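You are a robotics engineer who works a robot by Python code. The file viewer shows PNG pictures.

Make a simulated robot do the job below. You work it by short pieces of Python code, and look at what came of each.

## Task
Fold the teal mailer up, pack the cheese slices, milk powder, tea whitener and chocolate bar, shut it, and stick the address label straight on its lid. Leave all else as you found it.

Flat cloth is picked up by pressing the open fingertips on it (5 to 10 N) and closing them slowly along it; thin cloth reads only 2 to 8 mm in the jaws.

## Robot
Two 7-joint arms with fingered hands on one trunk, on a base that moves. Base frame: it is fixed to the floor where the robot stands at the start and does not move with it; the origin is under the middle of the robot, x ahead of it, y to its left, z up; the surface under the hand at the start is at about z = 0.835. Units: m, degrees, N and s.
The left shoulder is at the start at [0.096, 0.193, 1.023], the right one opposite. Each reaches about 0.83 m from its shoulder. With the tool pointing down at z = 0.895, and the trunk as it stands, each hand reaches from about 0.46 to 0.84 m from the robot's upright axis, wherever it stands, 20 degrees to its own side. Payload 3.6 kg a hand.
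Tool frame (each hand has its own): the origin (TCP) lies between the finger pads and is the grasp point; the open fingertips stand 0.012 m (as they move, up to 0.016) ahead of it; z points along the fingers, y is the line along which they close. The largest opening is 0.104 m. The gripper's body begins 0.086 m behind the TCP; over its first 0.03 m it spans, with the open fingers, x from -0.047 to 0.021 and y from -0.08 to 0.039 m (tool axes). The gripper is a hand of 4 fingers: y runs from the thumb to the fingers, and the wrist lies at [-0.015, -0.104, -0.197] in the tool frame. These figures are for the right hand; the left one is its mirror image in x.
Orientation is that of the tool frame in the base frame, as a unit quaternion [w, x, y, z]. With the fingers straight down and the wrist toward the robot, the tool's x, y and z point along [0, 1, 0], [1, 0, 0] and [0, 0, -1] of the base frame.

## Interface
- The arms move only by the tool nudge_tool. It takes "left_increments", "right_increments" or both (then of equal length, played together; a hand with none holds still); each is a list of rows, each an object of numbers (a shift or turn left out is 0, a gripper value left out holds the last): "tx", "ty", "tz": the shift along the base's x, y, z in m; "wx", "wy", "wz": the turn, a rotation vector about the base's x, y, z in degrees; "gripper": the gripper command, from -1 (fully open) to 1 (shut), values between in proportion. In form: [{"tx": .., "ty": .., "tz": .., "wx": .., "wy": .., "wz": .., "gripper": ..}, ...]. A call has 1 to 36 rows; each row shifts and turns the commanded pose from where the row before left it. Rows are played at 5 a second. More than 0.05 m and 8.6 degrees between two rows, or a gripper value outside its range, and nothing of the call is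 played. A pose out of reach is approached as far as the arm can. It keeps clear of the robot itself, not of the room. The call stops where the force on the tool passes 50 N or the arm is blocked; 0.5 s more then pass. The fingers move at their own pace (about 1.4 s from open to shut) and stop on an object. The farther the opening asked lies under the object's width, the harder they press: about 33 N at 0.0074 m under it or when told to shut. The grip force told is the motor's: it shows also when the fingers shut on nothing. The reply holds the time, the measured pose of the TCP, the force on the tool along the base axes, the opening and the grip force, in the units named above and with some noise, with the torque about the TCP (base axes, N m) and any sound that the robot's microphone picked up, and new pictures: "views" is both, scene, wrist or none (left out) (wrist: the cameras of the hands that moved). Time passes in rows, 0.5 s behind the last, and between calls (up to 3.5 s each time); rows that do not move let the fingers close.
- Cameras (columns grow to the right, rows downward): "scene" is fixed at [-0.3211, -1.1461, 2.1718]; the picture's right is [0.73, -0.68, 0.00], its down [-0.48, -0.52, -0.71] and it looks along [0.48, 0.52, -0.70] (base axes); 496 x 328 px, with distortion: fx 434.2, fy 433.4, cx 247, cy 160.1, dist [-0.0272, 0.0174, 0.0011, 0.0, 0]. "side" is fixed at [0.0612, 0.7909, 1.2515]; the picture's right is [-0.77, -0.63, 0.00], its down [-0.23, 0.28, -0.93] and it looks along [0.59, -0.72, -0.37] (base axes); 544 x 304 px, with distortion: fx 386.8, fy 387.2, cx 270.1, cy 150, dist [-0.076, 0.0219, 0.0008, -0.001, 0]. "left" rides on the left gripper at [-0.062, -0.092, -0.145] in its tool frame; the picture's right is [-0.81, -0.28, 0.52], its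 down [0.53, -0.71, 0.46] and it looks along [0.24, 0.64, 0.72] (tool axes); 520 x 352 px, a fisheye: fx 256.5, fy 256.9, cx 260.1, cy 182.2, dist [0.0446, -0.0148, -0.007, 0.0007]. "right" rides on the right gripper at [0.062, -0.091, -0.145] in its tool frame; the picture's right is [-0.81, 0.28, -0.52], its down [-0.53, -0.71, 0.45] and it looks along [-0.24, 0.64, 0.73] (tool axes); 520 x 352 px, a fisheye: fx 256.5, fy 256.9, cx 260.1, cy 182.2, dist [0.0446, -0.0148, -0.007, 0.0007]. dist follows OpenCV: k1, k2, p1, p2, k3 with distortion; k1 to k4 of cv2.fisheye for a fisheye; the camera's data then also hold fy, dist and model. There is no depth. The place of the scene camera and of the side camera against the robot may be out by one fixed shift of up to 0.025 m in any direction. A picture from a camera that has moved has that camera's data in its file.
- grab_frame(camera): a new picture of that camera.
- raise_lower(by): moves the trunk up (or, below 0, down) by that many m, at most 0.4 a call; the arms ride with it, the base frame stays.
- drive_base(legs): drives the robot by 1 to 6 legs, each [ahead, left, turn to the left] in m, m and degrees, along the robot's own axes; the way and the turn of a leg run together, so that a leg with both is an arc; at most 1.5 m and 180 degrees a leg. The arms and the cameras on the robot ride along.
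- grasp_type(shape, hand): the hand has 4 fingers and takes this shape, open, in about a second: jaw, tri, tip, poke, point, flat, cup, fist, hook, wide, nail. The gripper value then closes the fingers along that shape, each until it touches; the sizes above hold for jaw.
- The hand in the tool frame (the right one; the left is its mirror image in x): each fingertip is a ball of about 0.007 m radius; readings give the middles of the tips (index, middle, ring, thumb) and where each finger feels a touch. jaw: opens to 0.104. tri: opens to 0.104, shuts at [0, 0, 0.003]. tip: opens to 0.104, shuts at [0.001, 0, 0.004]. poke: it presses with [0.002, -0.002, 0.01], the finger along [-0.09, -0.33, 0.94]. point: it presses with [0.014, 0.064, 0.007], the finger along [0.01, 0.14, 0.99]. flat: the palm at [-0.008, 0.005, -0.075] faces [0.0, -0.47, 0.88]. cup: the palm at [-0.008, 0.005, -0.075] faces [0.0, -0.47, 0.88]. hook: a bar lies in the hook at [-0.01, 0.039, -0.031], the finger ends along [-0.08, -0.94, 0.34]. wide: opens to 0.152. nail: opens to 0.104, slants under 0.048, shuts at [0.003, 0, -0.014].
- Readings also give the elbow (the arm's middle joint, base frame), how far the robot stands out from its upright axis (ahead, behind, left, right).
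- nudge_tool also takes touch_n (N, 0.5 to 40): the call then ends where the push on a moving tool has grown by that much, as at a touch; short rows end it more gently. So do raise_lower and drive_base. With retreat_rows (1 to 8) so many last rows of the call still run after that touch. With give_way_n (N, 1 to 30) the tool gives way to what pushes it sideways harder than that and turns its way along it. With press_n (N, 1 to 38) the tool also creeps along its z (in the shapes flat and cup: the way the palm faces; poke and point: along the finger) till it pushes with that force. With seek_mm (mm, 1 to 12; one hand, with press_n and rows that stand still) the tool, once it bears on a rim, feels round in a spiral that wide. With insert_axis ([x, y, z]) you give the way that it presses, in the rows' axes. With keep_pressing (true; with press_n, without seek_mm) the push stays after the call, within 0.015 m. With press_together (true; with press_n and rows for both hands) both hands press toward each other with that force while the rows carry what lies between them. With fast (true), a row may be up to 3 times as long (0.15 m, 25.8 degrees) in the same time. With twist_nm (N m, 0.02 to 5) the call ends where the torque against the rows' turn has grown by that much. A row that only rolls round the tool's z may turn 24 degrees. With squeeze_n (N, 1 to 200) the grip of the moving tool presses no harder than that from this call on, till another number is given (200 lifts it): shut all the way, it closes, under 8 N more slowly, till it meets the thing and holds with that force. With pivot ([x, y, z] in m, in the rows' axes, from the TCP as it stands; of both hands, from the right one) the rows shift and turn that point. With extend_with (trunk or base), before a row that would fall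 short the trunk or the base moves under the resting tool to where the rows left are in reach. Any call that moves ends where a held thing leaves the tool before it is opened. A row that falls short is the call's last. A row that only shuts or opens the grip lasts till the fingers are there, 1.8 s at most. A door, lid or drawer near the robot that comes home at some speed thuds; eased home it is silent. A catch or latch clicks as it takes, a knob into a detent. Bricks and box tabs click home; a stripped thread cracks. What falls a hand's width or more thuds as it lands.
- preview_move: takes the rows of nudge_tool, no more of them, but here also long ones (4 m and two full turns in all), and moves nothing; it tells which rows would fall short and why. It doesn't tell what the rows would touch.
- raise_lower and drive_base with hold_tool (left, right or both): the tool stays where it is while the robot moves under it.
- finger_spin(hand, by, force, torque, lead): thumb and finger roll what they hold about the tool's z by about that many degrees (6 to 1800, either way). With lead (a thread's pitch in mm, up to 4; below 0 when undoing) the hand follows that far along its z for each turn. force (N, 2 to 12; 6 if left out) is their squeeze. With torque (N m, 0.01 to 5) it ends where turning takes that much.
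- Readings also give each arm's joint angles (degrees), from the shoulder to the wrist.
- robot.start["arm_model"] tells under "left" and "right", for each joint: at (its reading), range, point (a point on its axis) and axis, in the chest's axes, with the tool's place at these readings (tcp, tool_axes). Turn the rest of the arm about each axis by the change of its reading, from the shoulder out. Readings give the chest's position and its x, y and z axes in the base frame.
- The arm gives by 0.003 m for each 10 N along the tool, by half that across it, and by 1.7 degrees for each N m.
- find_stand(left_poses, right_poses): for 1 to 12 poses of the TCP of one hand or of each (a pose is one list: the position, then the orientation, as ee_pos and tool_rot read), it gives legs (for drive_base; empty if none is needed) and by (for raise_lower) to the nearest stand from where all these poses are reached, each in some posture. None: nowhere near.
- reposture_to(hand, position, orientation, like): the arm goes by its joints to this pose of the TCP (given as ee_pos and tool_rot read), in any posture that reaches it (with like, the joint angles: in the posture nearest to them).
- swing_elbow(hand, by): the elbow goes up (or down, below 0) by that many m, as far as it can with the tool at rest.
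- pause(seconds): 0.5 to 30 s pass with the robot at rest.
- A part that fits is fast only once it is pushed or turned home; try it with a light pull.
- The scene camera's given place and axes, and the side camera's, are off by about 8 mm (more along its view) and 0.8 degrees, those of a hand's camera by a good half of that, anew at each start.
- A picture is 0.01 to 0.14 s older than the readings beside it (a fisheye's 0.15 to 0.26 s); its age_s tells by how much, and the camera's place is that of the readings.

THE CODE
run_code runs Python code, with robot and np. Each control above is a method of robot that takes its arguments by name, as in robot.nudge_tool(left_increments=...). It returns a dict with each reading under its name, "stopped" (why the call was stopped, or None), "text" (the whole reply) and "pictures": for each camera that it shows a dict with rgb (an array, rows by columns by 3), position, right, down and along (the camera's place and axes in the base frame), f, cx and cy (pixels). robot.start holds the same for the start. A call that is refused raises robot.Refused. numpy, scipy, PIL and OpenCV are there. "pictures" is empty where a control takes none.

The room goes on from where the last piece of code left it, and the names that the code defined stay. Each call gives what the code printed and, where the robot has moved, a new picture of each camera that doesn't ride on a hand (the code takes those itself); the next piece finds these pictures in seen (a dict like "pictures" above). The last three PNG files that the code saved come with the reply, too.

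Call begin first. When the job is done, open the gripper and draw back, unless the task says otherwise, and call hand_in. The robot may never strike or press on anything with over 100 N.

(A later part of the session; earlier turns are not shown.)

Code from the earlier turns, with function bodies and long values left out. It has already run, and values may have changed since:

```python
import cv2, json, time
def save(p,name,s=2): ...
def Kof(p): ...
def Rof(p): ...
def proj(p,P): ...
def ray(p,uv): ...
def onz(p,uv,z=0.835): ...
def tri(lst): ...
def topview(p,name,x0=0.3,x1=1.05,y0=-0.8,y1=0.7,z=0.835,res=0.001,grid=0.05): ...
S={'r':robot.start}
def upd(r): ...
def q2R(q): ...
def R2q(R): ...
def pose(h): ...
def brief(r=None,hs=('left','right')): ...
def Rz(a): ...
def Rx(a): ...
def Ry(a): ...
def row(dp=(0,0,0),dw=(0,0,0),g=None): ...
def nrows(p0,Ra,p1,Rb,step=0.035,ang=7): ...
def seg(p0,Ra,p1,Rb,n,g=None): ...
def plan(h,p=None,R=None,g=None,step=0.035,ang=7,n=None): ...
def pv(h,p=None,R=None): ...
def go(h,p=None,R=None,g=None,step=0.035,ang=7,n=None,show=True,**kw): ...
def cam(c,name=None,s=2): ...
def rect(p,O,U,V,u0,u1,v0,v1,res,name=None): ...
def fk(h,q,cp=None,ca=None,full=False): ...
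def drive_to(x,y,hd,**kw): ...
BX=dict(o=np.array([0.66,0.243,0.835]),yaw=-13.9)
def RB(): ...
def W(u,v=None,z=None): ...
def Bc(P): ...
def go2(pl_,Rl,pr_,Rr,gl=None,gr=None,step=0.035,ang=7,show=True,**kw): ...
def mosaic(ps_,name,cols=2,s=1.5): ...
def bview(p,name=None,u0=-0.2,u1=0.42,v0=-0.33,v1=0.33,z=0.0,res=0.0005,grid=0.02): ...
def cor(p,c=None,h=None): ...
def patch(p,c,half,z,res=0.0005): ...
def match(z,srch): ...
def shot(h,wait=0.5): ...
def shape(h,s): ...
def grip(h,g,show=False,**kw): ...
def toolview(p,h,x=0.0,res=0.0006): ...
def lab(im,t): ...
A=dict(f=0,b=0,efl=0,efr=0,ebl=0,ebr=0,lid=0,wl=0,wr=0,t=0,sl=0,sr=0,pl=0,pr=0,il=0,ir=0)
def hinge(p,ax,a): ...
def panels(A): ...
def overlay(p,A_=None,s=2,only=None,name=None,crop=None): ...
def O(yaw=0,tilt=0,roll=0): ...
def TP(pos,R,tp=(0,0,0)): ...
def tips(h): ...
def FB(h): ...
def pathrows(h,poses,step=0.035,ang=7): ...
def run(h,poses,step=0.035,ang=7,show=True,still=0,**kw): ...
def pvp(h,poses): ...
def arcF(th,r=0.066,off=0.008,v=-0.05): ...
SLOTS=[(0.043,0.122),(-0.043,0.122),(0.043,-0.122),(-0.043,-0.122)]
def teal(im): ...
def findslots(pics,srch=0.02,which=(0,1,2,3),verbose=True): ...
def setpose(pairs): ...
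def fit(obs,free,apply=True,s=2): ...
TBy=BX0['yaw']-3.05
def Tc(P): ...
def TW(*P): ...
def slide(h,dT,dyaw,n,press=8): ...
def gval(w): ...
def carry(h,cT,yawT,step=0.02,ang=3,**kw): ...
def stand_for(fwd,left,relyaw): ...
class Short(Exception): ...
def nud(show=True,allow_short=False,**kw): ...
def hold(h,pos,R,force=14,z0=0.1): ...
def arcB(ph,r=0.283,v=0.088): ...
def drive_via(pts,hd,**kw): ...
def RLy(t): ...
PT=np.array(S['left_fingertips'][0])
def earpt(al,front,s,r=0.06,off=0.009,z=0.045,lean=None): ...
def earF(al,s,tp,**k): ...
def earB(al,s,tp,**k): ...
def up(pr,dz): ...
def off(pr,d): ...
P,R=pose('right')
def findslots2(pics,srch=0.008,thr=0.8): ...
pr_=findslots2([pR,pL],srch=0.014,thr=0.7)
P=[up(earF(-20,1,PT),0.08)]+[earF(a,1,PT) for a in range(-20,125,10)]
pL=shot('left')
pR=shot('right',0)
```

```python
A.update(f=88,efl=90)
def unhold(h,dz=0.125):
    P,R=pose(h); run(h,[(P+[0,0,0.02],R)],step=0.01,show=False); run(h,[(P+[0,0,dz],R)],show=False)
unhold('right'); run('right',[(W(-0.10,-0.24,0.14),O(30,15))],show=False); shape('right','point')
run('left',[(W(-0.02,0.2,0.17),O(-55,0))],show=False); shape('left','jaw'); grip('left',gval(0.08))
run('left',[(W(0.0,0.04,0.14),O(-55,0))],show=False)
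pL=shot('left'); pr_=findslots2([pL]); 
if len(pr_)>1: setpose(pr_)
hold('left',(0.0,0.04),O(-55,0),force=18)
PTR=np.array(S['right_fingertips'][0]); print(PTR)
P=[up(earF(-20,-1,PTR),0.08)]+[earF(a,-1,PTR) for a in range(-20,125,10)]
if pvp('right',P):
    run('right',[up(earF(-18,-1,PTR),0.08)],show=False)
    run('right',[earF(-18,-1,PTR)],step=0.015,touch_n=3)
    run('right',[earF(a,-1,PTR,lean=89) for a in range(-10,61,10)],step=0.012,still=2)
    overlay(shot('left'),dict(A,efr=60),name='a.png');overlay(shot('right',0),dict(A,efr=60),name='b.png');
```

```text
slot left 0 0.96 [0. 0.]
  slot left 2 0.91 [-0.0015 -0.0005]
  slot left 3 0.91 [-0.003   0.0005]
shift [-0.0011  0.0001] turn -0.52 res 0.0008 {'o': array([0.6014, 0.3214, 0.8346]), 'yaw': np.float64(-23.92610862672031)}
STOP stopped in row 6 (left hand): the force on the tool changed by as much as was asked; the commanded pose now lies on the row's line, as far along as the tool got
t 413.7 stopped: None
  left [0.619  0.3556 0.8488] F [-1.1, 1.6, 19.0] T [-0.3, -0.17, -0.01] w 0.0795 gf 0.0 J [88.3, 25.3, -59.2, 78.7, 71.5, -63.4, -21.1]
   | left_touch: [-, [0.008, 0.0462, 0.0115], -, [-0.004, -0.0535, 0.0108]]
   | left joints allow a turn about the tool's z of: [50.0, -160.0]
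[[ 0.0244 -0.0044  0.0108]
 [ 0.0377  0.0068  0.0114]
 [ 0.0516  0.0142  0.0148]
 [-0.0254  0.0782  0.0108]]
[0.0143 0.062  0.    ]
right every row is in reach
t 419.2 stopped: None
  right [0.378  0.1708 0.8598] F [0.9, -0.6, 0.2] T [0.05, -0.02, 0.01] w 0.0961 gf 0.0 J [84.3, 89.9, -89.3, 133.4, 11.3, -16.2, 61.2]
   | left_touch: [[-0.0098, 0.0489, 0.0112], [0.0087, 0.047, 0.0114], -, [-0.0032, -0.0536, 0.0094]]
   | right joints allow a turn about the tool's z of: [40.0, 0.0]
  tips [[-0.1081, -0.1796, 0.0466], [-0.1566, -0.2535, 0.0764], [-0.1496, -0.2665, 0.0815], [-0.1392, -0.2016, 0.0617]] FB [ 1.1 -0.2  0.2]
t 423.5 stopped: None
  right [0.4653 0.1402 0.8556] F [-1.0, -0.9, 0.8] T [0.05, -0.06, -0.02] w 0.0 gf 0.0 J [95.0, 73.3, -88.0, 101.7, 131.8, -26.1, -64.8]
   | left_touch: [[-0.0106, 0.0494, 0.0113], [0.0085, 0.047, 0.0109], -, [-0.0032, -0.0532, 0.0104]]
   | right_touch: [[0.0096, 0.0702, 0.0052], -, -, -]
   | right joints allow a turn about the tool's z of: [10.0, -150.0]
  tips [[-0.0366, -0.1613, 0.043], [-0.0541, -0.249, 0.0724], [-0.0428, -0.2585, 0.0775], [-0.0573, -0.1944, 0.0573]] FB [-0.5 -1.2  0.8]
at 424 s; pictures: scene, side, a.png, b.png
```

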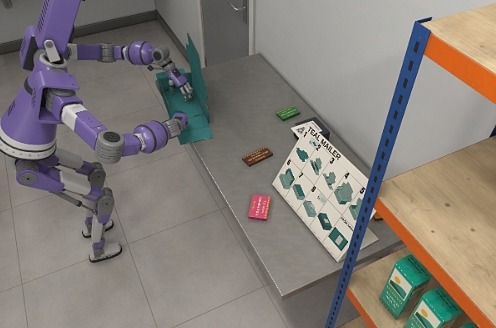

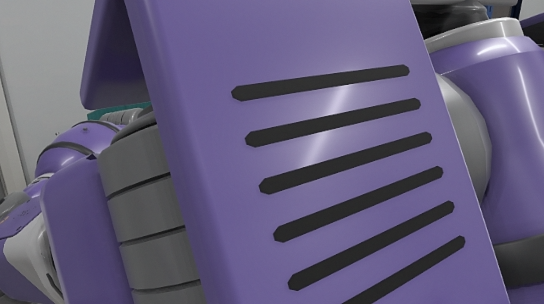

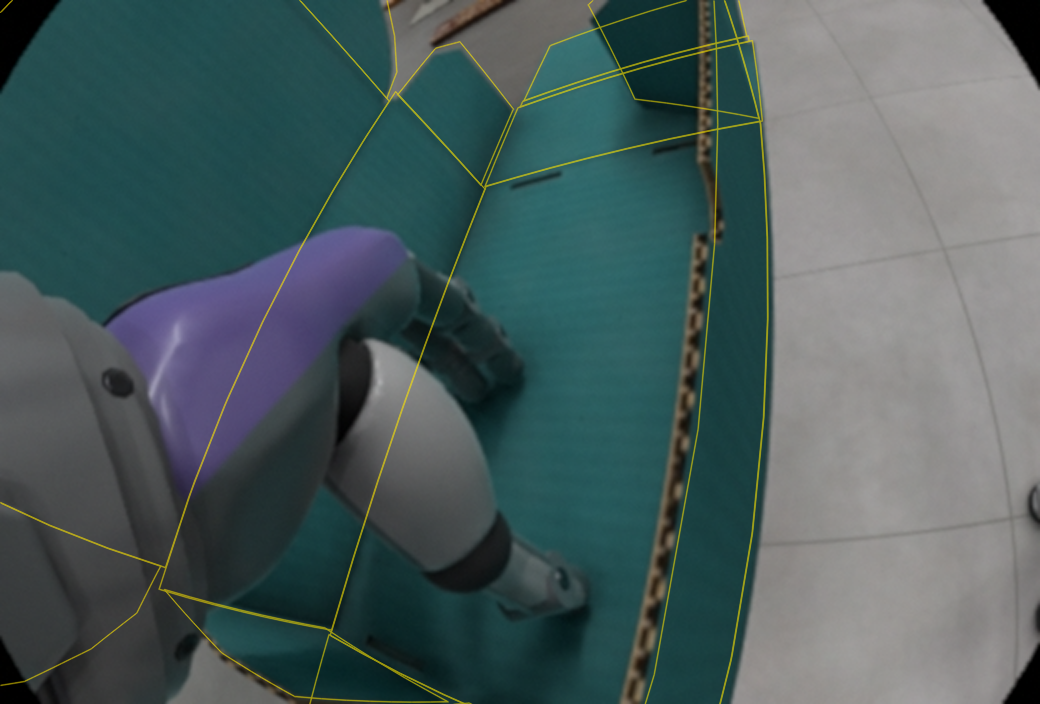

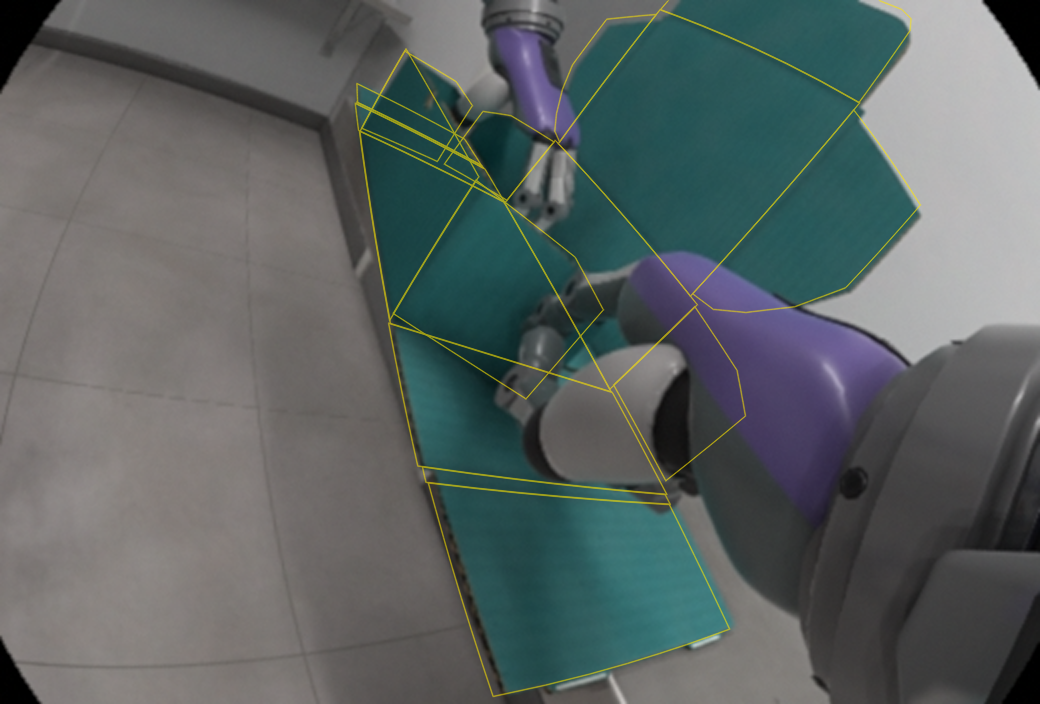

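```python
run('right',[earF(a,-1,PTR,lean=89) for a in (70,80,90,100,110,121)],step=0.012,still=6,touch_n=6)
run('right',[earF(a,-1,PTR,lean=89) for a in range(110,69,-10)]+[off(earF(70,-1,PTR),(0,-0.02,0.09))],step=0.015,show=False)
A['efr']=90
overlay(shot('left'),name='a.png')
unhold('left'); 
go2(W(-0.13,0.12,0.16),O(-65,0),W(-0.10,-0.33,0.15),O(80,10))
r=upd(robot.drive_base(legs=[[0.15,-0.03,0]])); print(Tc([*r['robot x, y, heading'][:2],0.835]),r['stopped']); print(tips('left'),tips('right'))
pL=shot('left');pR=shot('right',0); pr_=findslots2([pL,pR]); 
if len(pr_)>1: setpose(pr_)
overlay(pL,name='b.png');overlay(pR,name='c.png');
```

```text
t 428.3 stopped: None
  right [0.5228 0.1794 0.8583] F [-0.6, -0.7, 0.0] T [0.05, -0.03, -0.01] w 0.0961 gf 0.1 J [97.4, 53.4, -83.2, 77.2, 137.9, -52.6, -81.3]
   | left_touch: [[-0.0108, 0.049, 0.0104], [0.0082, 0.0466, 0.011], -, [-0.0031, -0.053, 0.0103]]
   | right_touch: [[0.0177, 0.0681, 0.0045], -, -, -]
   | right joints allow a turn about the tool's z of: [40.0, -110.0]
  tips [[-0.0231, -0.1012, 0.0449], [-0.0063, -0.1887, 0.0752], [0.0078, -0.1931, 0.0804], [-0.0303, -0.1396, 0.0599]] FB [-0.3 -0.9  0. ]
t 436.0 stopped: None
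  left [0.5326 0.4841 0.9956] F [-0.3, 0.4, 0.0] T [0.0, 0.04, 0.04] w 0.0796 gf 0.1 J [90.6, 49.2, -46.0, 111.6, 91.1, -81.0, -17.7]
  right [0.3749 0.061  0.9827] F [0.4, 0.1, 0.8] T [0.01, 0.0, -0.01] w 0.0 gf 0.0 J [108.9, 84.2, -78.6, 96.9, 132.0, -69.7, -67.4]
   | left joints allow a turn about the tool's z of: [160.0, -200.0]
   | right joints allow a turn about the tool's z of: [220.0, -130.0]
[-0.3777 -0.2542  0.0004] None
[[0.046  0.0633 0.1533]
 [0.0617 0.0709 0.1538]
 [0.0762 0.0767 0.1579]
 [0.0115 0.1511 0.155 ]] [[ 0.0541 -0.278   0.1579]
 [ 0.0645 -0.3606  0.2016]
 [ 0.0783 -0.3654  0.207 ]
 [ 0.0443 -0.3126  0.1792]]
  slot left 2 0.85 [0.003  0.0035]
  slot left 3 0.81 [0.0025 0.003 ]
shift [0.002  0.0032] turn 0.33 res 0.0003 {'o': array([0.6046, 0.3235, 0.8346]), 'yaw': np.float64(-23.594922838304925)}
at 438 s; pictures: scene, side, a.png, b.png, c.png
```

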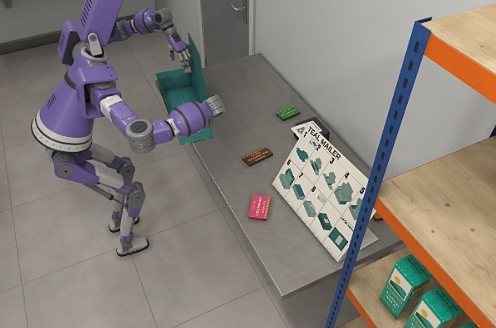

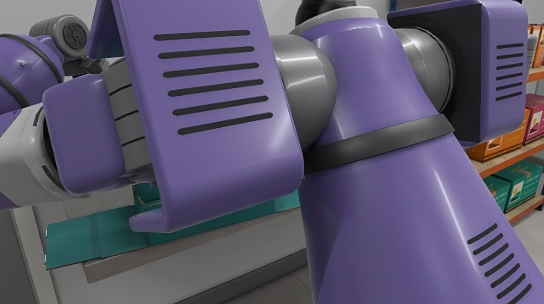

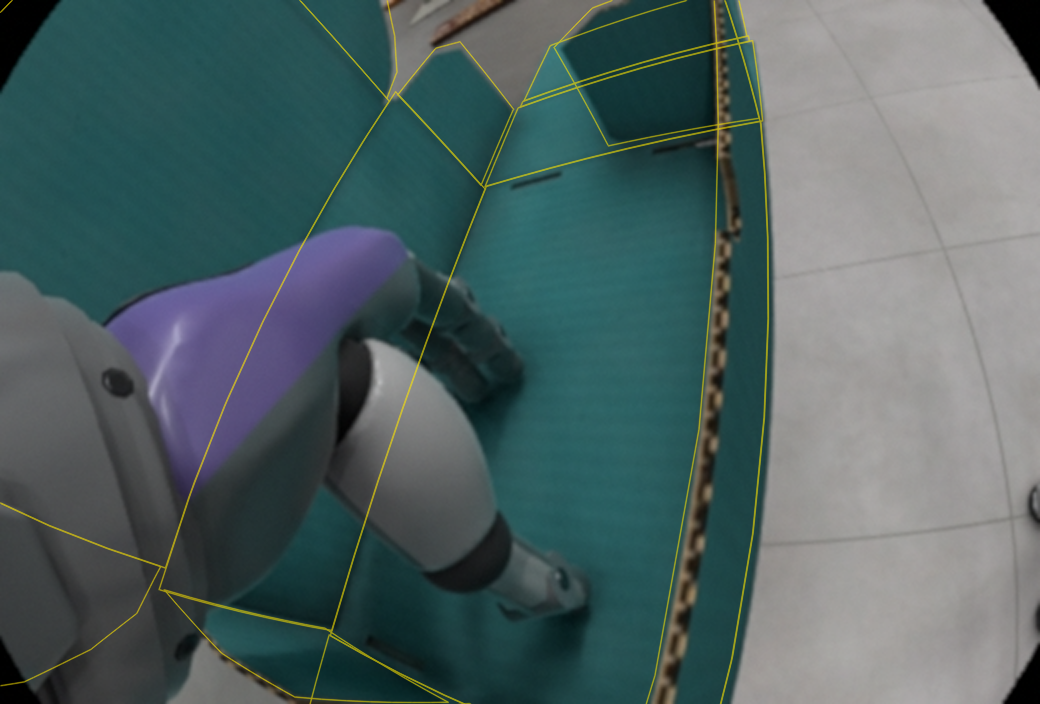

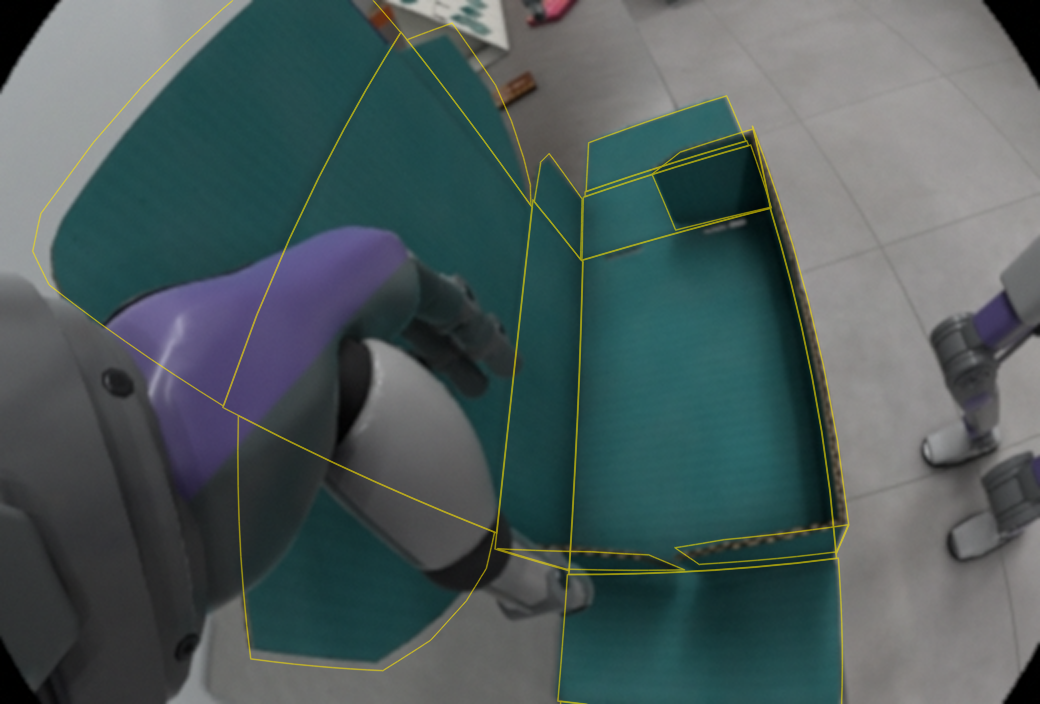

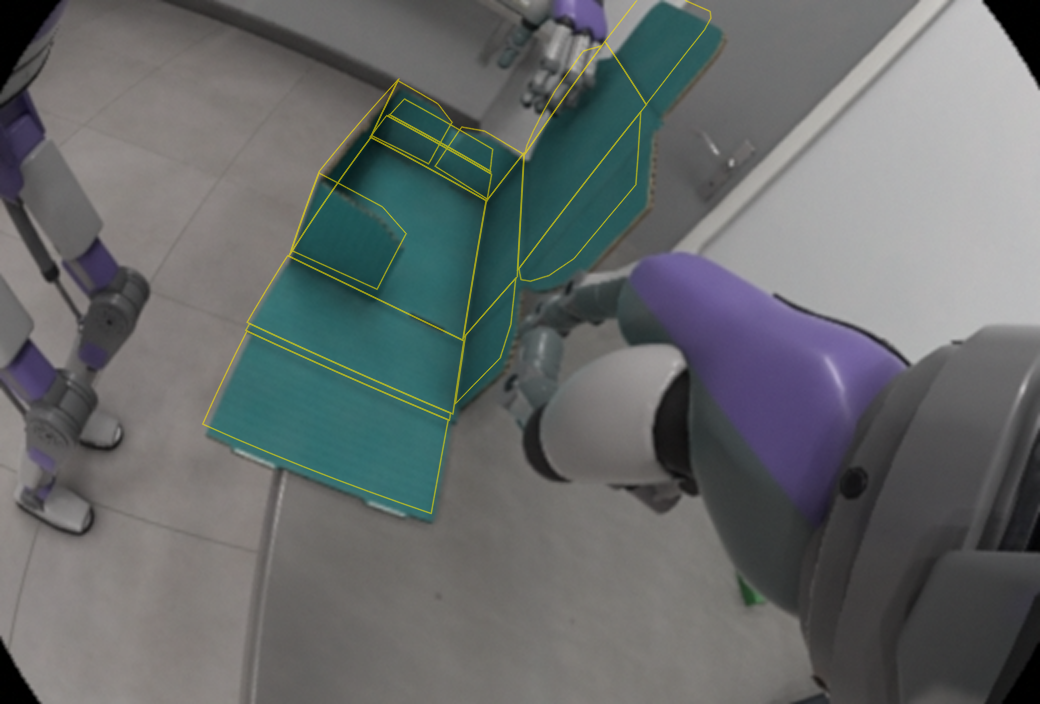

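```python
run('left',[(W(-0.005,0.05,0.15),O(-55,0))],show=False)
pL=shot('left');pR=shot('right',0); pr_=findslots2([pL,pR]); 
if len(pr_)>1: setpose(pr_)
A.update(f=86,b=86,lid=2)
hold('left',(-0.003,0.04),O(-55,0),force=18)
P=[off(earB(-18,-1,PTR),(0,-0.06,0.04))]+[earB(a,-1,PTR) for a in range(-18,125,10)]
pvp('right',P)
overlay(shot('left'),name='a.png');overlay(shot('right',0),name='b.png');
```

```text
slot left 1 0.95 [-0.003 -0.001]
  slot left 2 0.89 [-0.0035 -0.0015]
  slot left 3 0.83 [-0.006 -0.001]
shift [-0.0039 -0.0013] turn -0.4 res 0.0013 {'o': array([0.6005, 0.3239, 0.8346]), 'yaw': np.float64(-23.99636853227323)}
STOP stopped in row 6 (left hand): the force on the tool changed by as much as was asked; the commanded pose now lies on the row's line, as far along as the tool got
t 443.8 stopped: None
  left [0.6135 0.3599 0.849 ] F [-0.6, -1.5, 18.2] T [0.14, -0.05, 0.0] w 0.0828 gf 0.1 J [73.1, 45.8, -57.4, 121.1, 61.1, -64.7, 0.8]
   | left_touch: [-, [0.0081, 0.0471, 0.0121], -, [-0.0028, -0.0533, 0.0105]]
   | left joints allow a turn about the tool's z of: [190.0, -80.0]
[[ 0.0193 -0.0044  0.0101]
 [ 0.032   0.0069  0.0104]
 [ 0.0467  0.0141  0.0149]
 [-0.0302  0.0777  0.0103]]
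right every row is in reach
at 444 s; pictures: scene, side, a.png, b.png
```

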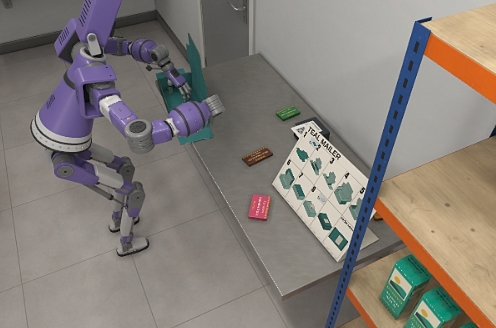

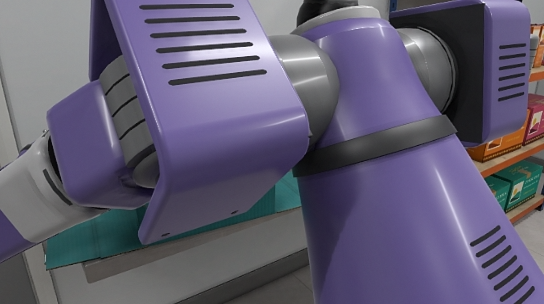

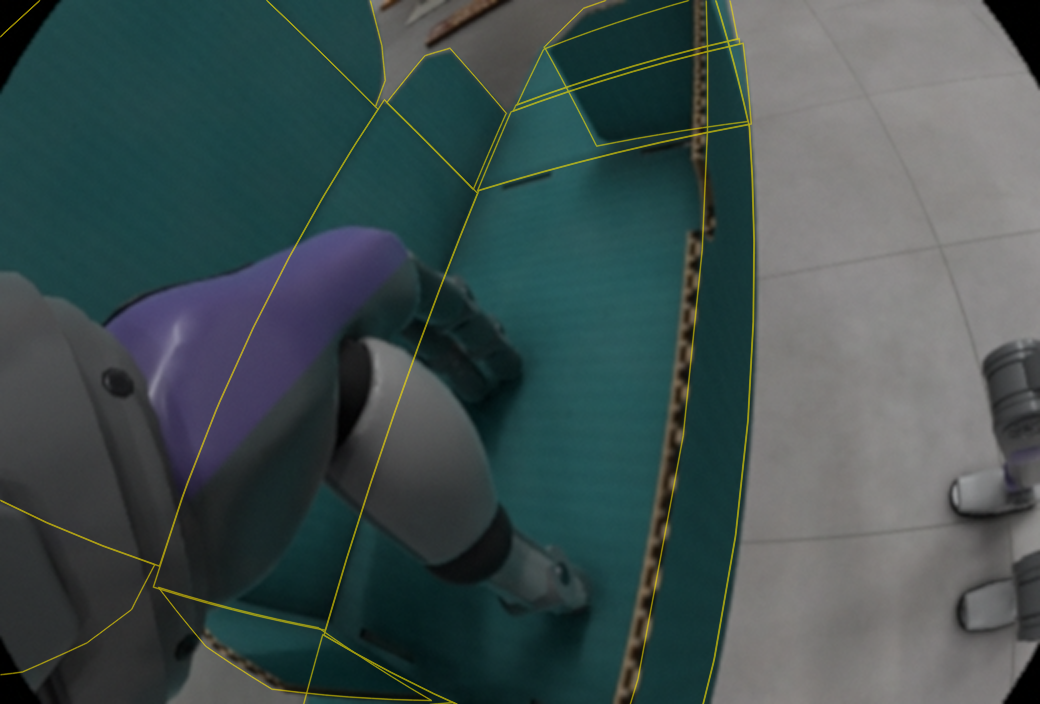

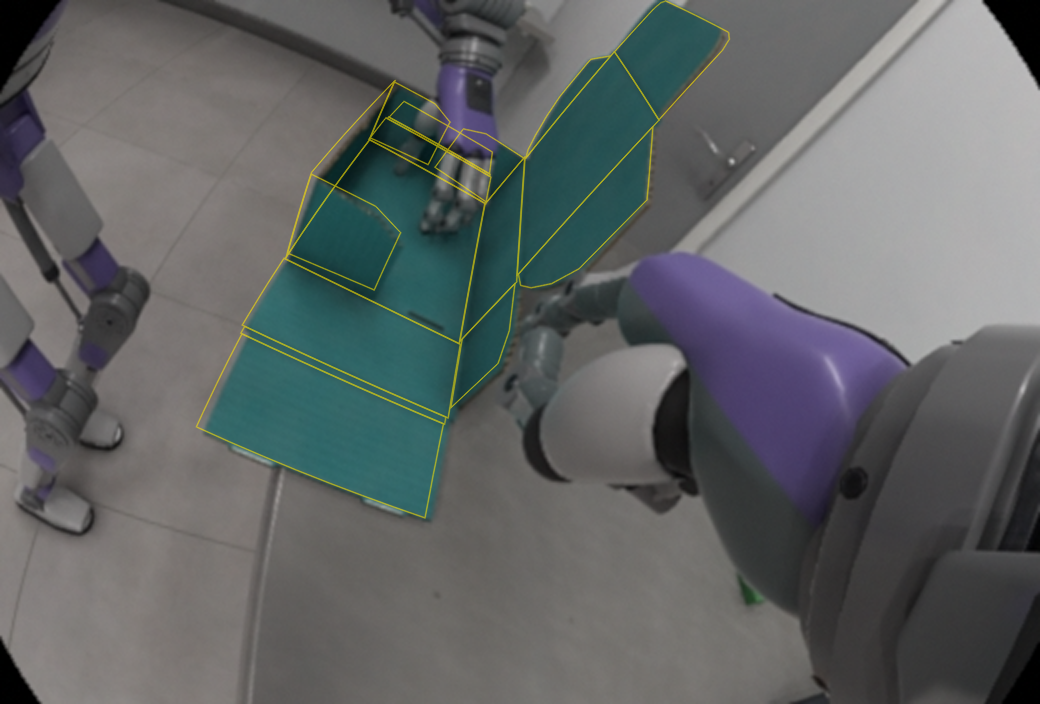

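```python
BX['o']=W(0.002,0,0); BX['yaw']+=0.3
run('right',[off(earB(-18,-1,PTR),(0,-0.06,0.04))],show=False)
run('right',[earB(-18,-1,PTR)],step=0.012,touch_n=3)
run('right',[earB(a,-1,PTR,lean=88) for a in range(-10,61,10)],step=0.012,still=2)
run('right',[earB(a,-1,PTR,lean=88) for a in (70,80,90,100,110,121)],step=0.012,still=6,touch_n=6)
overlay(shot('left'),dict(A,ebr=121),name='a.png')
run('right',[earB(a,-1,PTR) for a in range(110,69,-10)]+[off(earB(70,-1,PTR),(-0.02,-0.04,0.1))],step=0.015,show=False)
A['ebr']=90
pL=shot('left');pR=shot('right',0)
overlay(pL,name='b.png');overlay(pR,name='c.png');
```

```text
t 448.9 stopped: None
  right [0.6321 0.0523 0.8578] F [-0.9, -0.2, -0.5] T [0.0, -0.01, 0.0] w 0.0 gf 0.1 J [97.6, 48.9, -80.2, 57.5, 139.8, -78.5, -98.3]
   | left_touch: [-, [0.0075, 0.0482, 0.012], -, [-0.0043, -0.0528, 0.0102]]
   | right joints allow a turn about the tool's z of: [60.0, -80.0]
  tips [[0.1118, -0.18, 0.0445], [0.1507, -0.2602, 0.0747], [0.1654, -0.2607, 0.0799], [0.1148, -0.2189, 0.0594]] FB [-0.7 -0.5 -0.5]
t 452.7 stopped: None
  right [0.559  0.1005 0.8577] F [0.3, -0.4, -0.3] T [0.01, 0.01, -0.01] w 0.0 gf 0.1 J [90.4, 69.0, -80.6, 95.2, 138.6, -53.1, -85.8]
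   | left_touch: [-, [0.0084, 0.0488, 0.012], -, [-0.004, -0.0543, 0.012]]
   | right_touch: [[0.0192, 0.069, 0.0054], -, -, -]
   | right joints allow a turn about the tool's z of: [40.0, -130.0]
  tips [[0.0357, -0.1619, 0.0446], [0.0603, -0.2477, 0.0744], [0.0747, -0.2508, 0.0796], [0.032, -0.2008, 0.0595]] FB [ 0.4 -0.2 -0.3]
t 456.7 stopped: None
  right [0.5649 0.1621 0.859 ] F [-0.9, -0.5, 0.6] T [0.05, -0.01, 0.05] w 0.0958 gf 0.1 J [93.6, 70.1, -87.4, 111.0, 126.8, -31.6, -66.1]
   | left_touch: [-, [0.0079, 0.0476, 0.0125], -, [-0.0034, -0.0545, 0.0109]]
   | right_touch: [[0.0104, 0.0697, 0.0046], -, -, -]
   | right joints allow a turn about the tool's z of: [10.0, -160.0]
  tips [[0.0266, -0.1028, 0.0457], [0.036, -0.1902, 0.0758], [0.0496, -0.1958, 0.081], [0.0164, -0.1392, 0.0607]] FB [-0.6 -0.8  0.6]
at 461 s; pictures: scene, side, a.png, b.png, c.png
```

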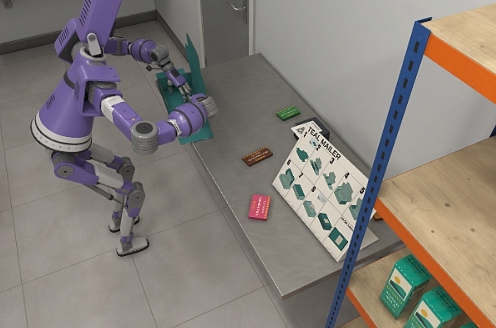

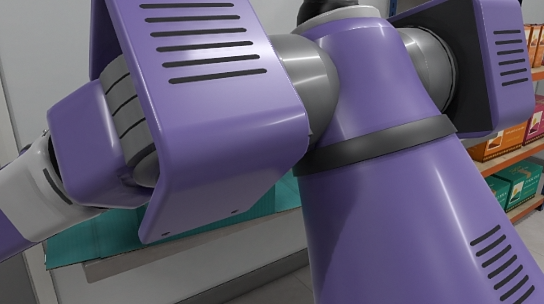

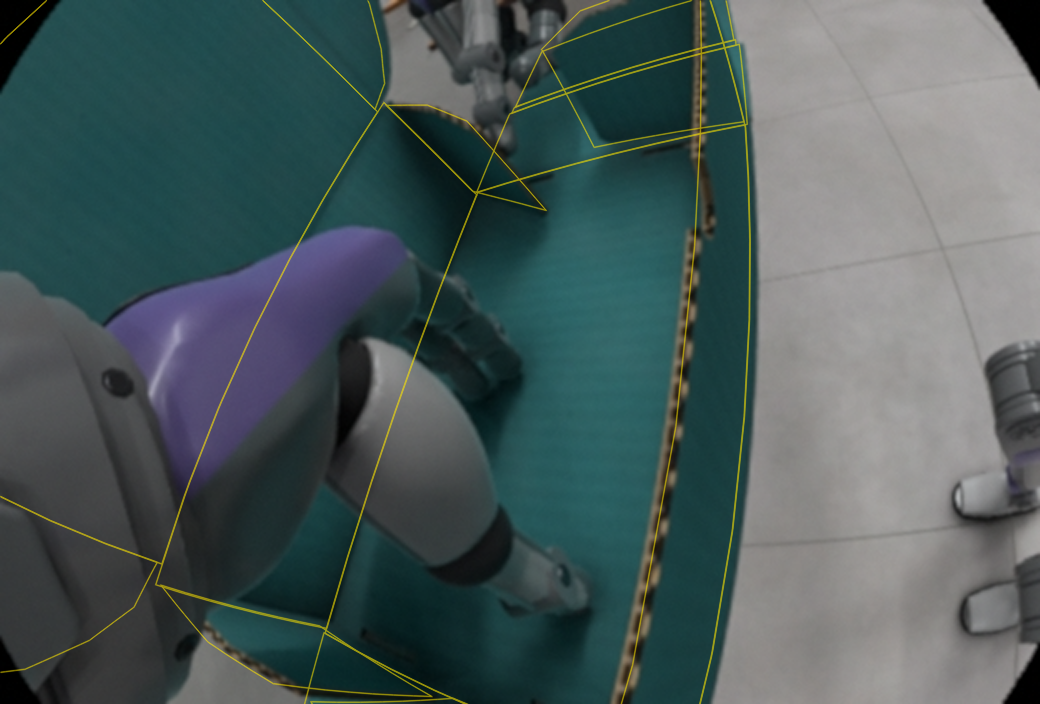

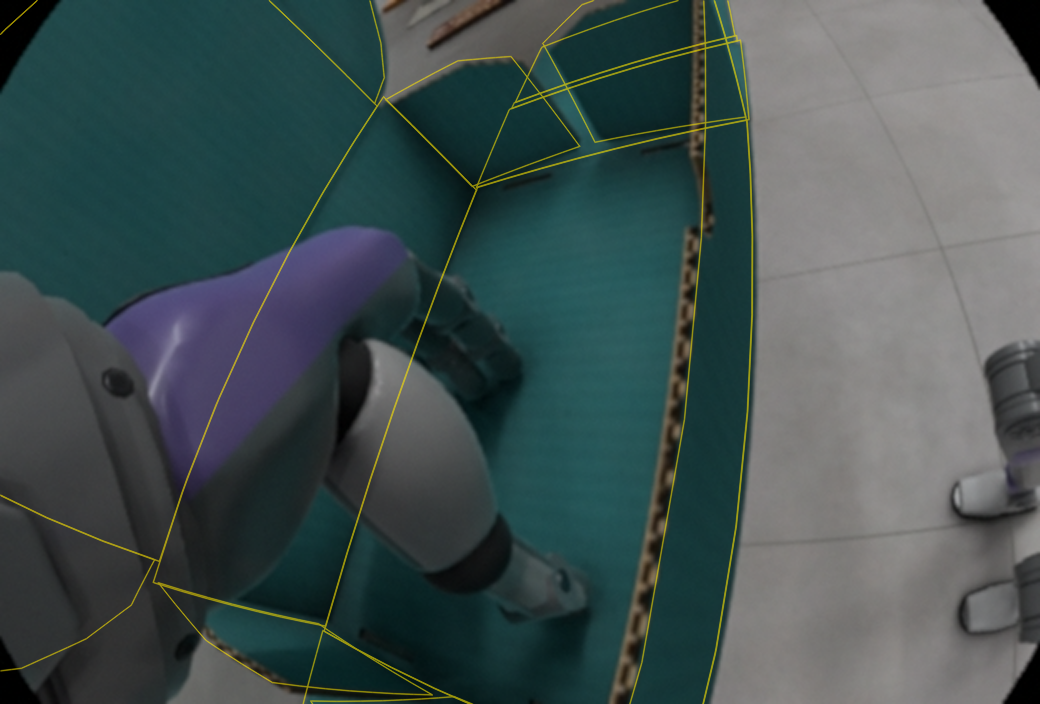

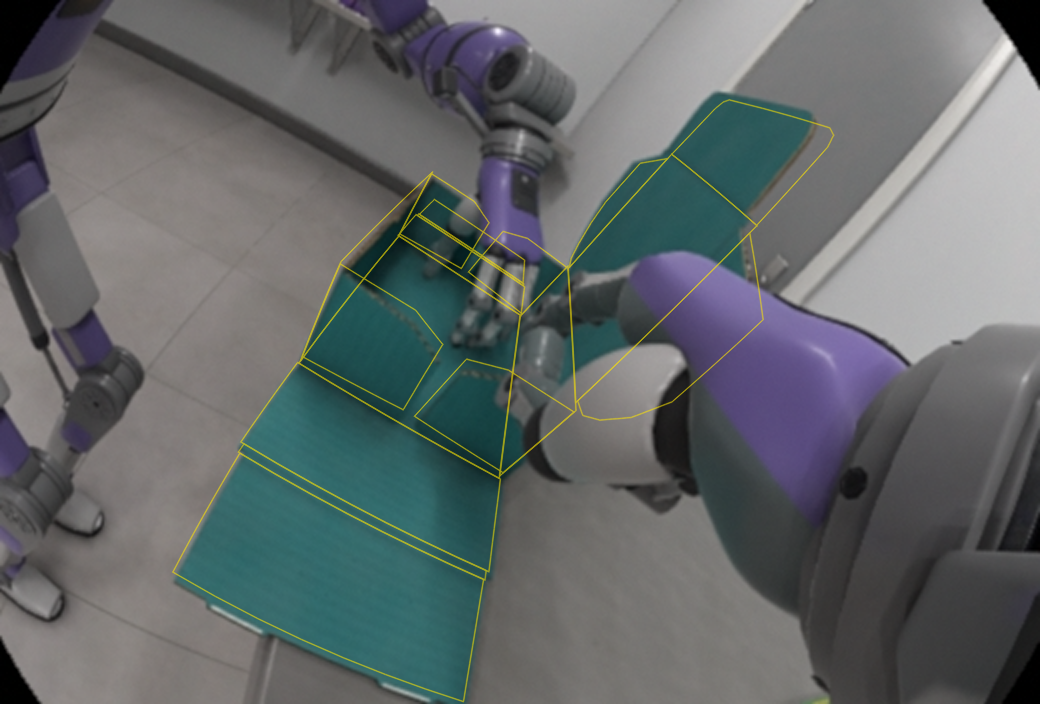

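```python
R=O(42,25)
P=[(TP((0.04,-0.12,0.17),R,PTR),R),(TP((0.055,-0.08,0.17),R,PTR),R),(TP((0.098,-0.08,0.17),R,PTR),R)]
if pvp('right',P):
    run('right',P[:2],show=False); run('right',P[2:],step=0.008,still=5)
    R2=O(80,10); run('right',[P[1],(TP((-0.03,-0.22,0.18),R2,PTR),R2)],step=0.02,show=False)
pL=shot('left');pR=shot('right',0)
overlay(pL,name='b.png');overlay(pR,name='c.png');
```

```text
right right hand would fall short: row 1 (row 1: joint 4 at its end (1 is at the shoulder); short by 0.006 m and 3.0 degrees; another posture of the arm reaches the last pose; with extend_with the robot looks for a place from which the rows are in reach)
at 461 s; pictures: scene, side, b.png, c.png
```

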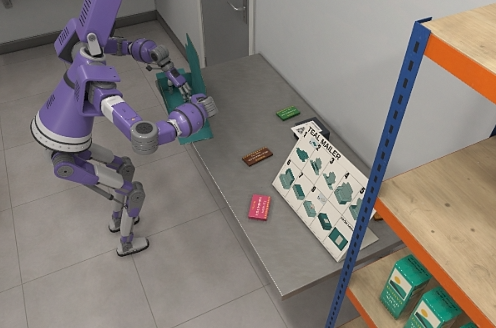

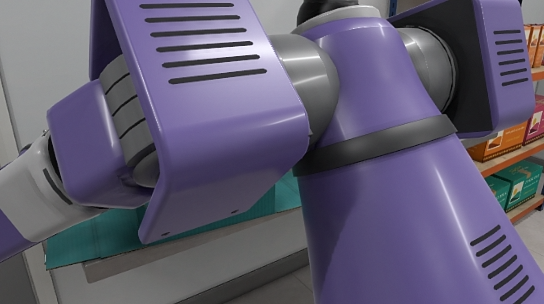

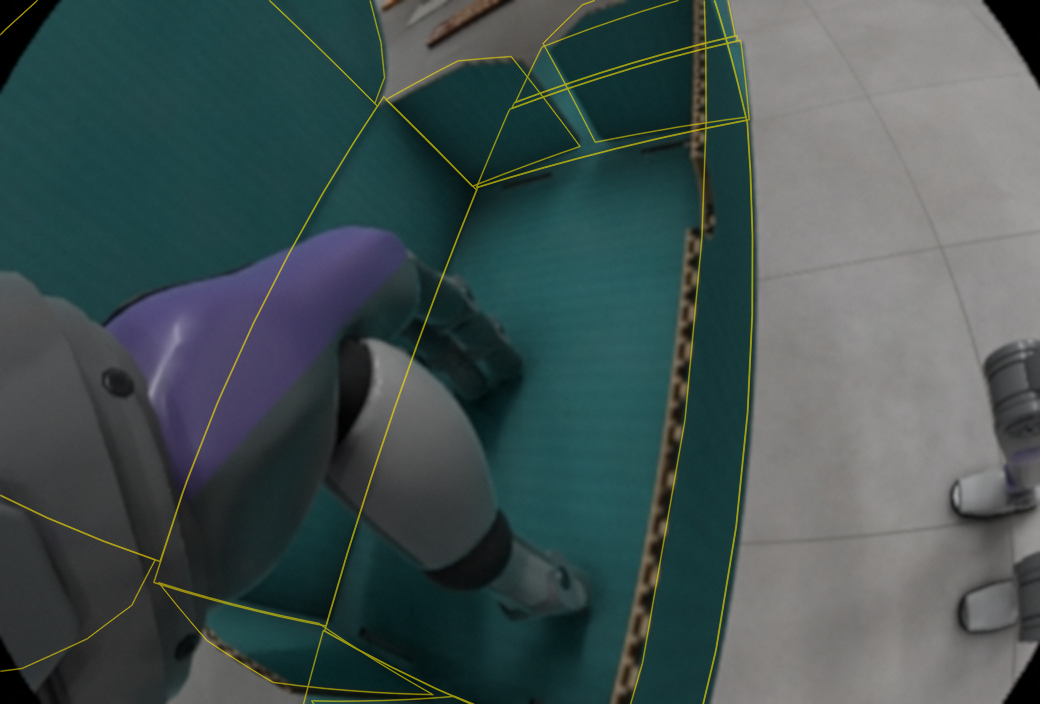

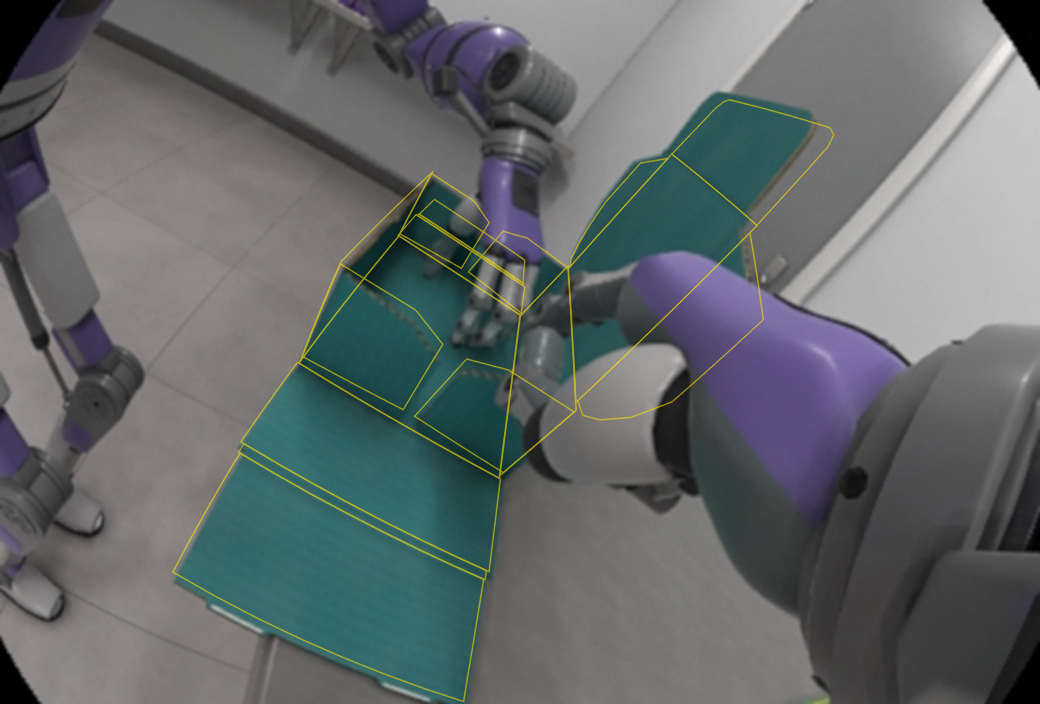

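```python
R=O(48,20)
P=[(TP((0.05,-0.11,0.165),R,PTR),R),(TP((0.058,-0.08,0.165),R,PTR),R),(TP((0.097,-0.08,0.165),R,PTR),R)]
if pvp('right',P):
    run('right',P[:2],show=False); run('right',P[2:],step=0.008,still=5)
    R2=O(80,10); run('right',[P[1],(TP((-0.03,-0.22,0.18),R2,PTR),R2)],step=0.02,show=False)
    pL=shot('left');pR=shot('right',0)
    overlay(pL,name='b.png');overlay(pR,name='c.png');
```

```text
right every row is in reach
t 465.6 stopped: None
  right [0.6132 0.1735 0.9778] F [-0.2, 0.1, 0.0] T [0.01, -0.01, 0.04] w 0.0 gf 0.1 J [106.2, 70.1, -81.3, 129.9, 59.1, -37.3, 30.9]
   | left_touch: [-, [0.0074, 0.0476, 0.0127], -, [-0.0039, -0.054, 0.0103]]
   | right joints allow a turn about the tool's z of: [130.0, -200.0]
  tips [[0.0989, -0.0795, 0.1651], [0.0603, -0.1594, 0.1945], [0.0689, -0.1713, 0.1996], [0.0705, -0.1056, 0.1796]] FB [-0.2  0.   0. ]
at 469 s; pictures: scene, side, b.png, c.png
```

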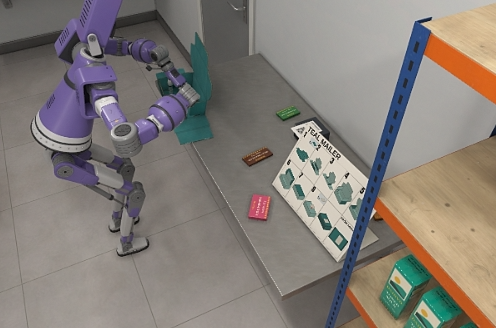

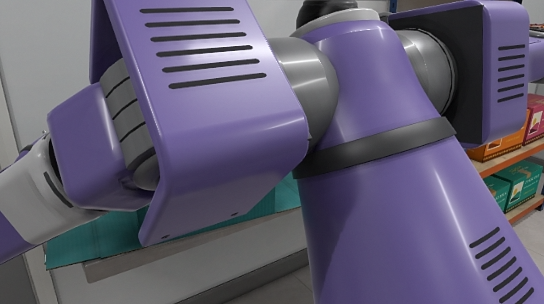

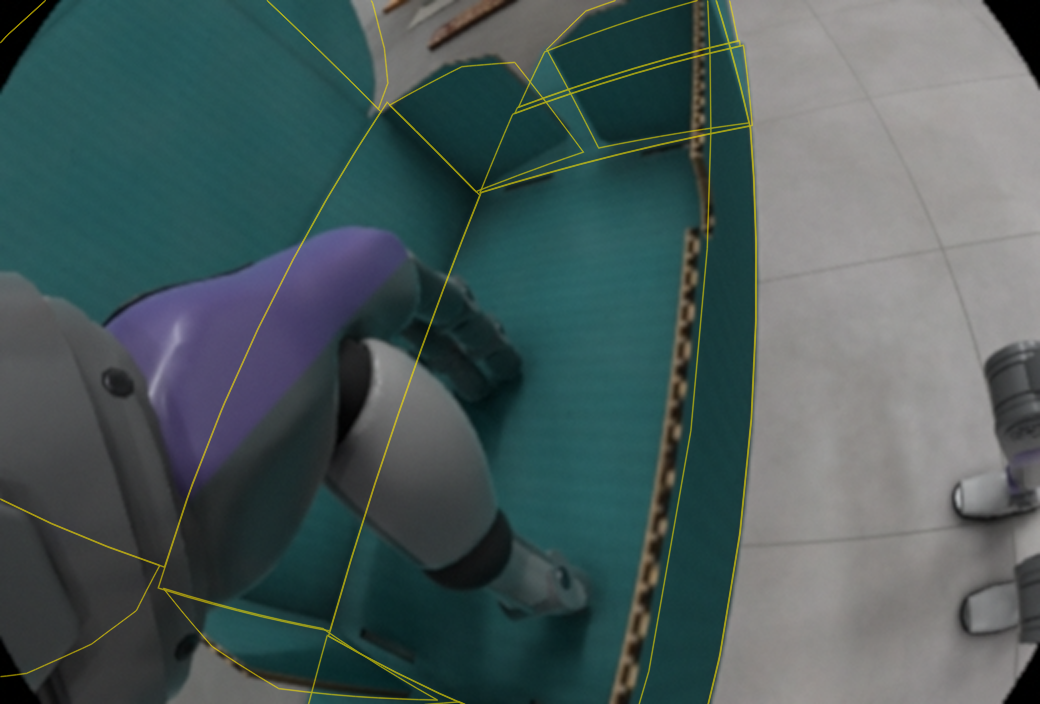

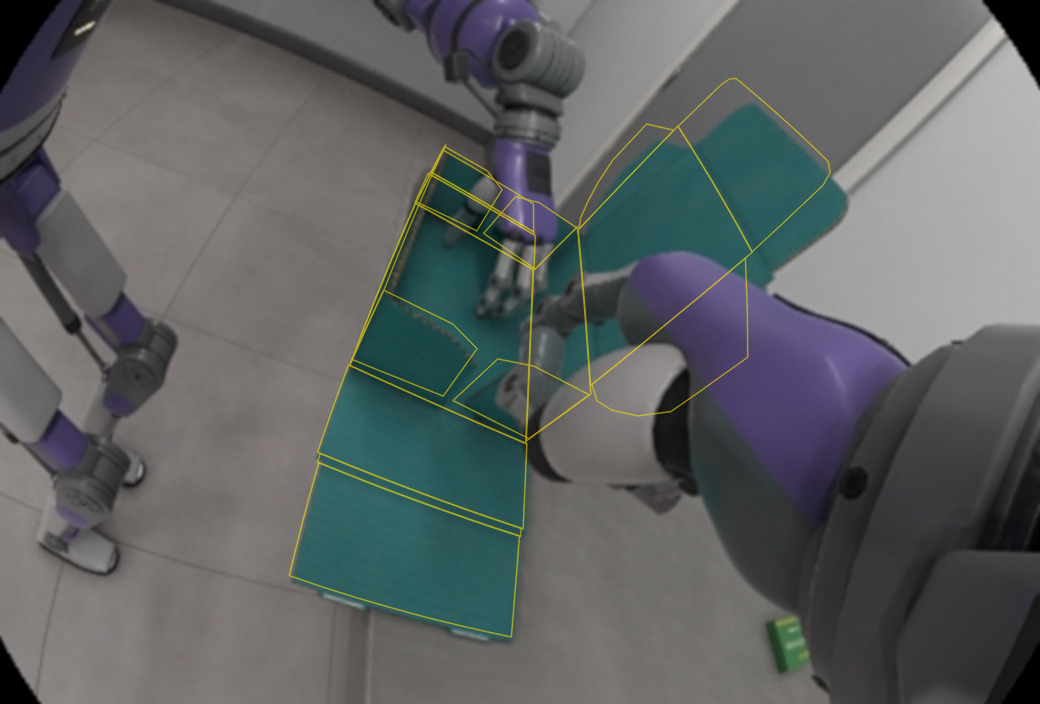

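```python
fit([(pL,'ebr',1,None,(571,139)),(pL,'ebr',2,None,(506,56)),(pL,'b',2,None,(374,113)),(pR,'t',3,4,(800,135)),(pR,'lid',2,None,(773,276))],['b','lid','ebr'])
overlay(pL,name='b.png',s=4,crop=(150,400,0,130));overlay(pR,name='c.png');
```

```text
{'b': np.float64(81.4), 'lid': np.float64(-0.2), 'ebr': np.float64(87.4)} res [ 2.9  0.2 -3.3 -1.2  2.9 -3.  -3.1 -0.5 -0.7]
at 469 s; pictures: b.png, c.png
```

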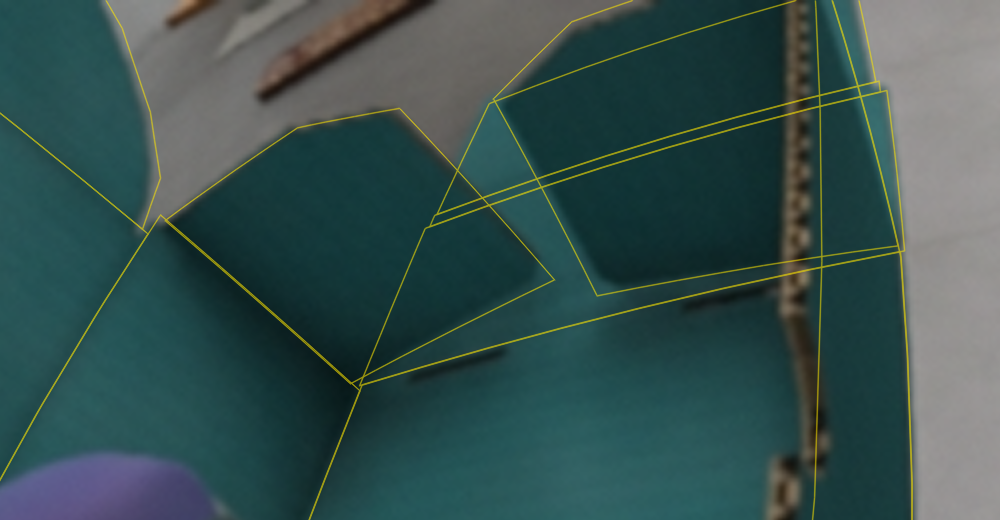

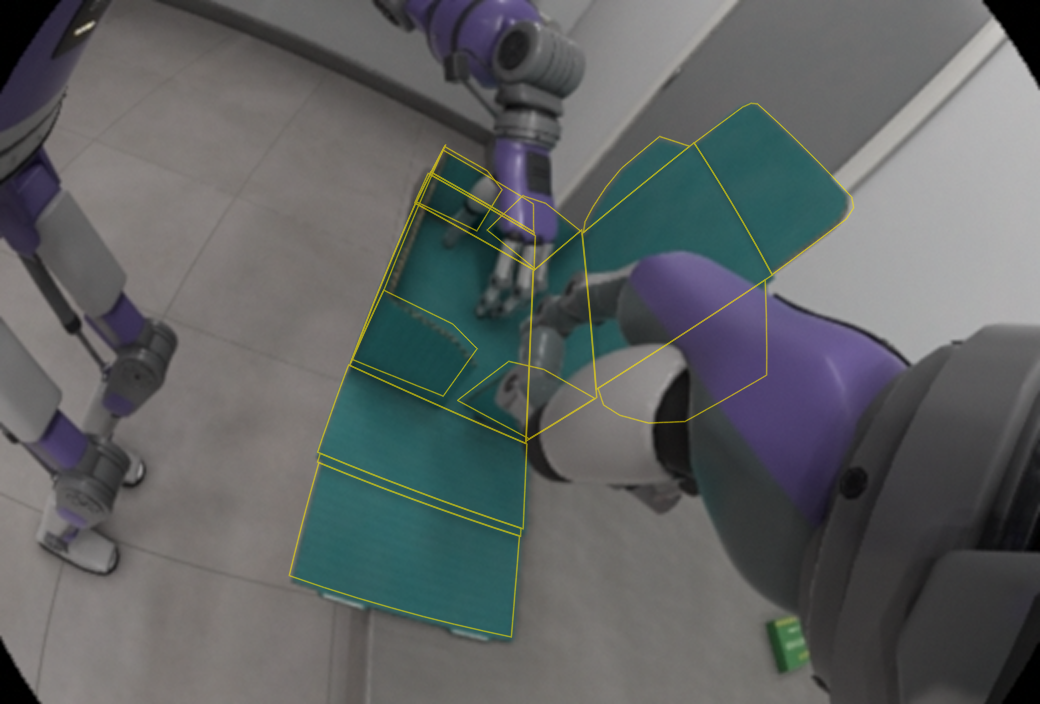

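```python
R=O(98,35)
def bw(th,r=0.06,off=0.009,v=-0.108): t=np.radians(th); return (0.081+r*np.cos(t)+off*np.sin(t),v,r*np.sin(t)-off*np.cos(t))
P=[(TP((0.0,-0.25,0.10),R,PTR),R),(TP((0.115,-0.23,0.06),R,PTR),R),(TP(bw(68),R,PTR),R),(TP(bw(80),R,PTR),R),(TP(bw(91),R,PTR),R)]
if pvp('right',P):
    run('right',P[:2],show=False); run('right',P[2:3],step=0.012,touch_n=3); run('right',P[3:],step=0.004,still=5)
    overlay(shot('left'),dict(A,b=91),name='a.png',s=4,crop=(150,400,0,130))
    run('right',[P[3],P[2],P[1]],step=0.015,show=False)
    pL=shot('left');pR=shot('right',0)
    overlay(pL,dict(A,b=87),name='b.png',s=4,crop=(150,400,0,130));overlay(pR,dict(A,b=87),name='c.png');
```

```text
right every row is in reach
t 476.9 stopped: None
  right [0.661  0.1248 0.8521] F [0.1, 0.0, -0.3] T [0.0, -0.01, 0.0] w 0.0 gf 0.1 J [84.1, 40.2, -61.6, 54.4, 140.0, -78.2, -98.2]
   | left_touch: [-, [0.0082, 0.0473, 0.0116], -, [-0.0024, -0.0531, 0.0108]]
   | right joints allow a turn about the tool's z of: [60.0, -40.0]
  tips [[0.1127, -0.1093, 0.054], [0.1493, -0.1951, 0.0601], [0.1642, -0.1974, 0.0642], [0.1146, -0.1503, 0.058]] FB [ 0.1  0.  -0.3]
t 479.4 stopped: None
  right [0.6428 0.1367 0.86  ] F [0.7, -0.4, -0.3] T [0.03, 0.0, -0.02] w 0.0961 gf 0.1 J [80.9, 45.6, -60.5, 66.2, 139.9, -73.0, -95.1]
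   | left_touch: [-, [0.0076, 0.048, 0.012], -, [-0.0044, -0.0546, 0.0097]]
   | right_touch: [[0.0201, 0.0625, 0.0011], -, -, -]
   | right joints allow a turn about the tool's z of: [60.0, -90.0]
  tips [[0.091, -0.106, 0.0616], [0.1274, -0.1913, 0.0683], [0.1422, -0.1937, 0.0725], [0.0928, -0.1465, 0.0657]] FB [ 0.8 -0.1 -0.3]
at 483 s; pictures: scene, side, a.png, b.png, c.png
```

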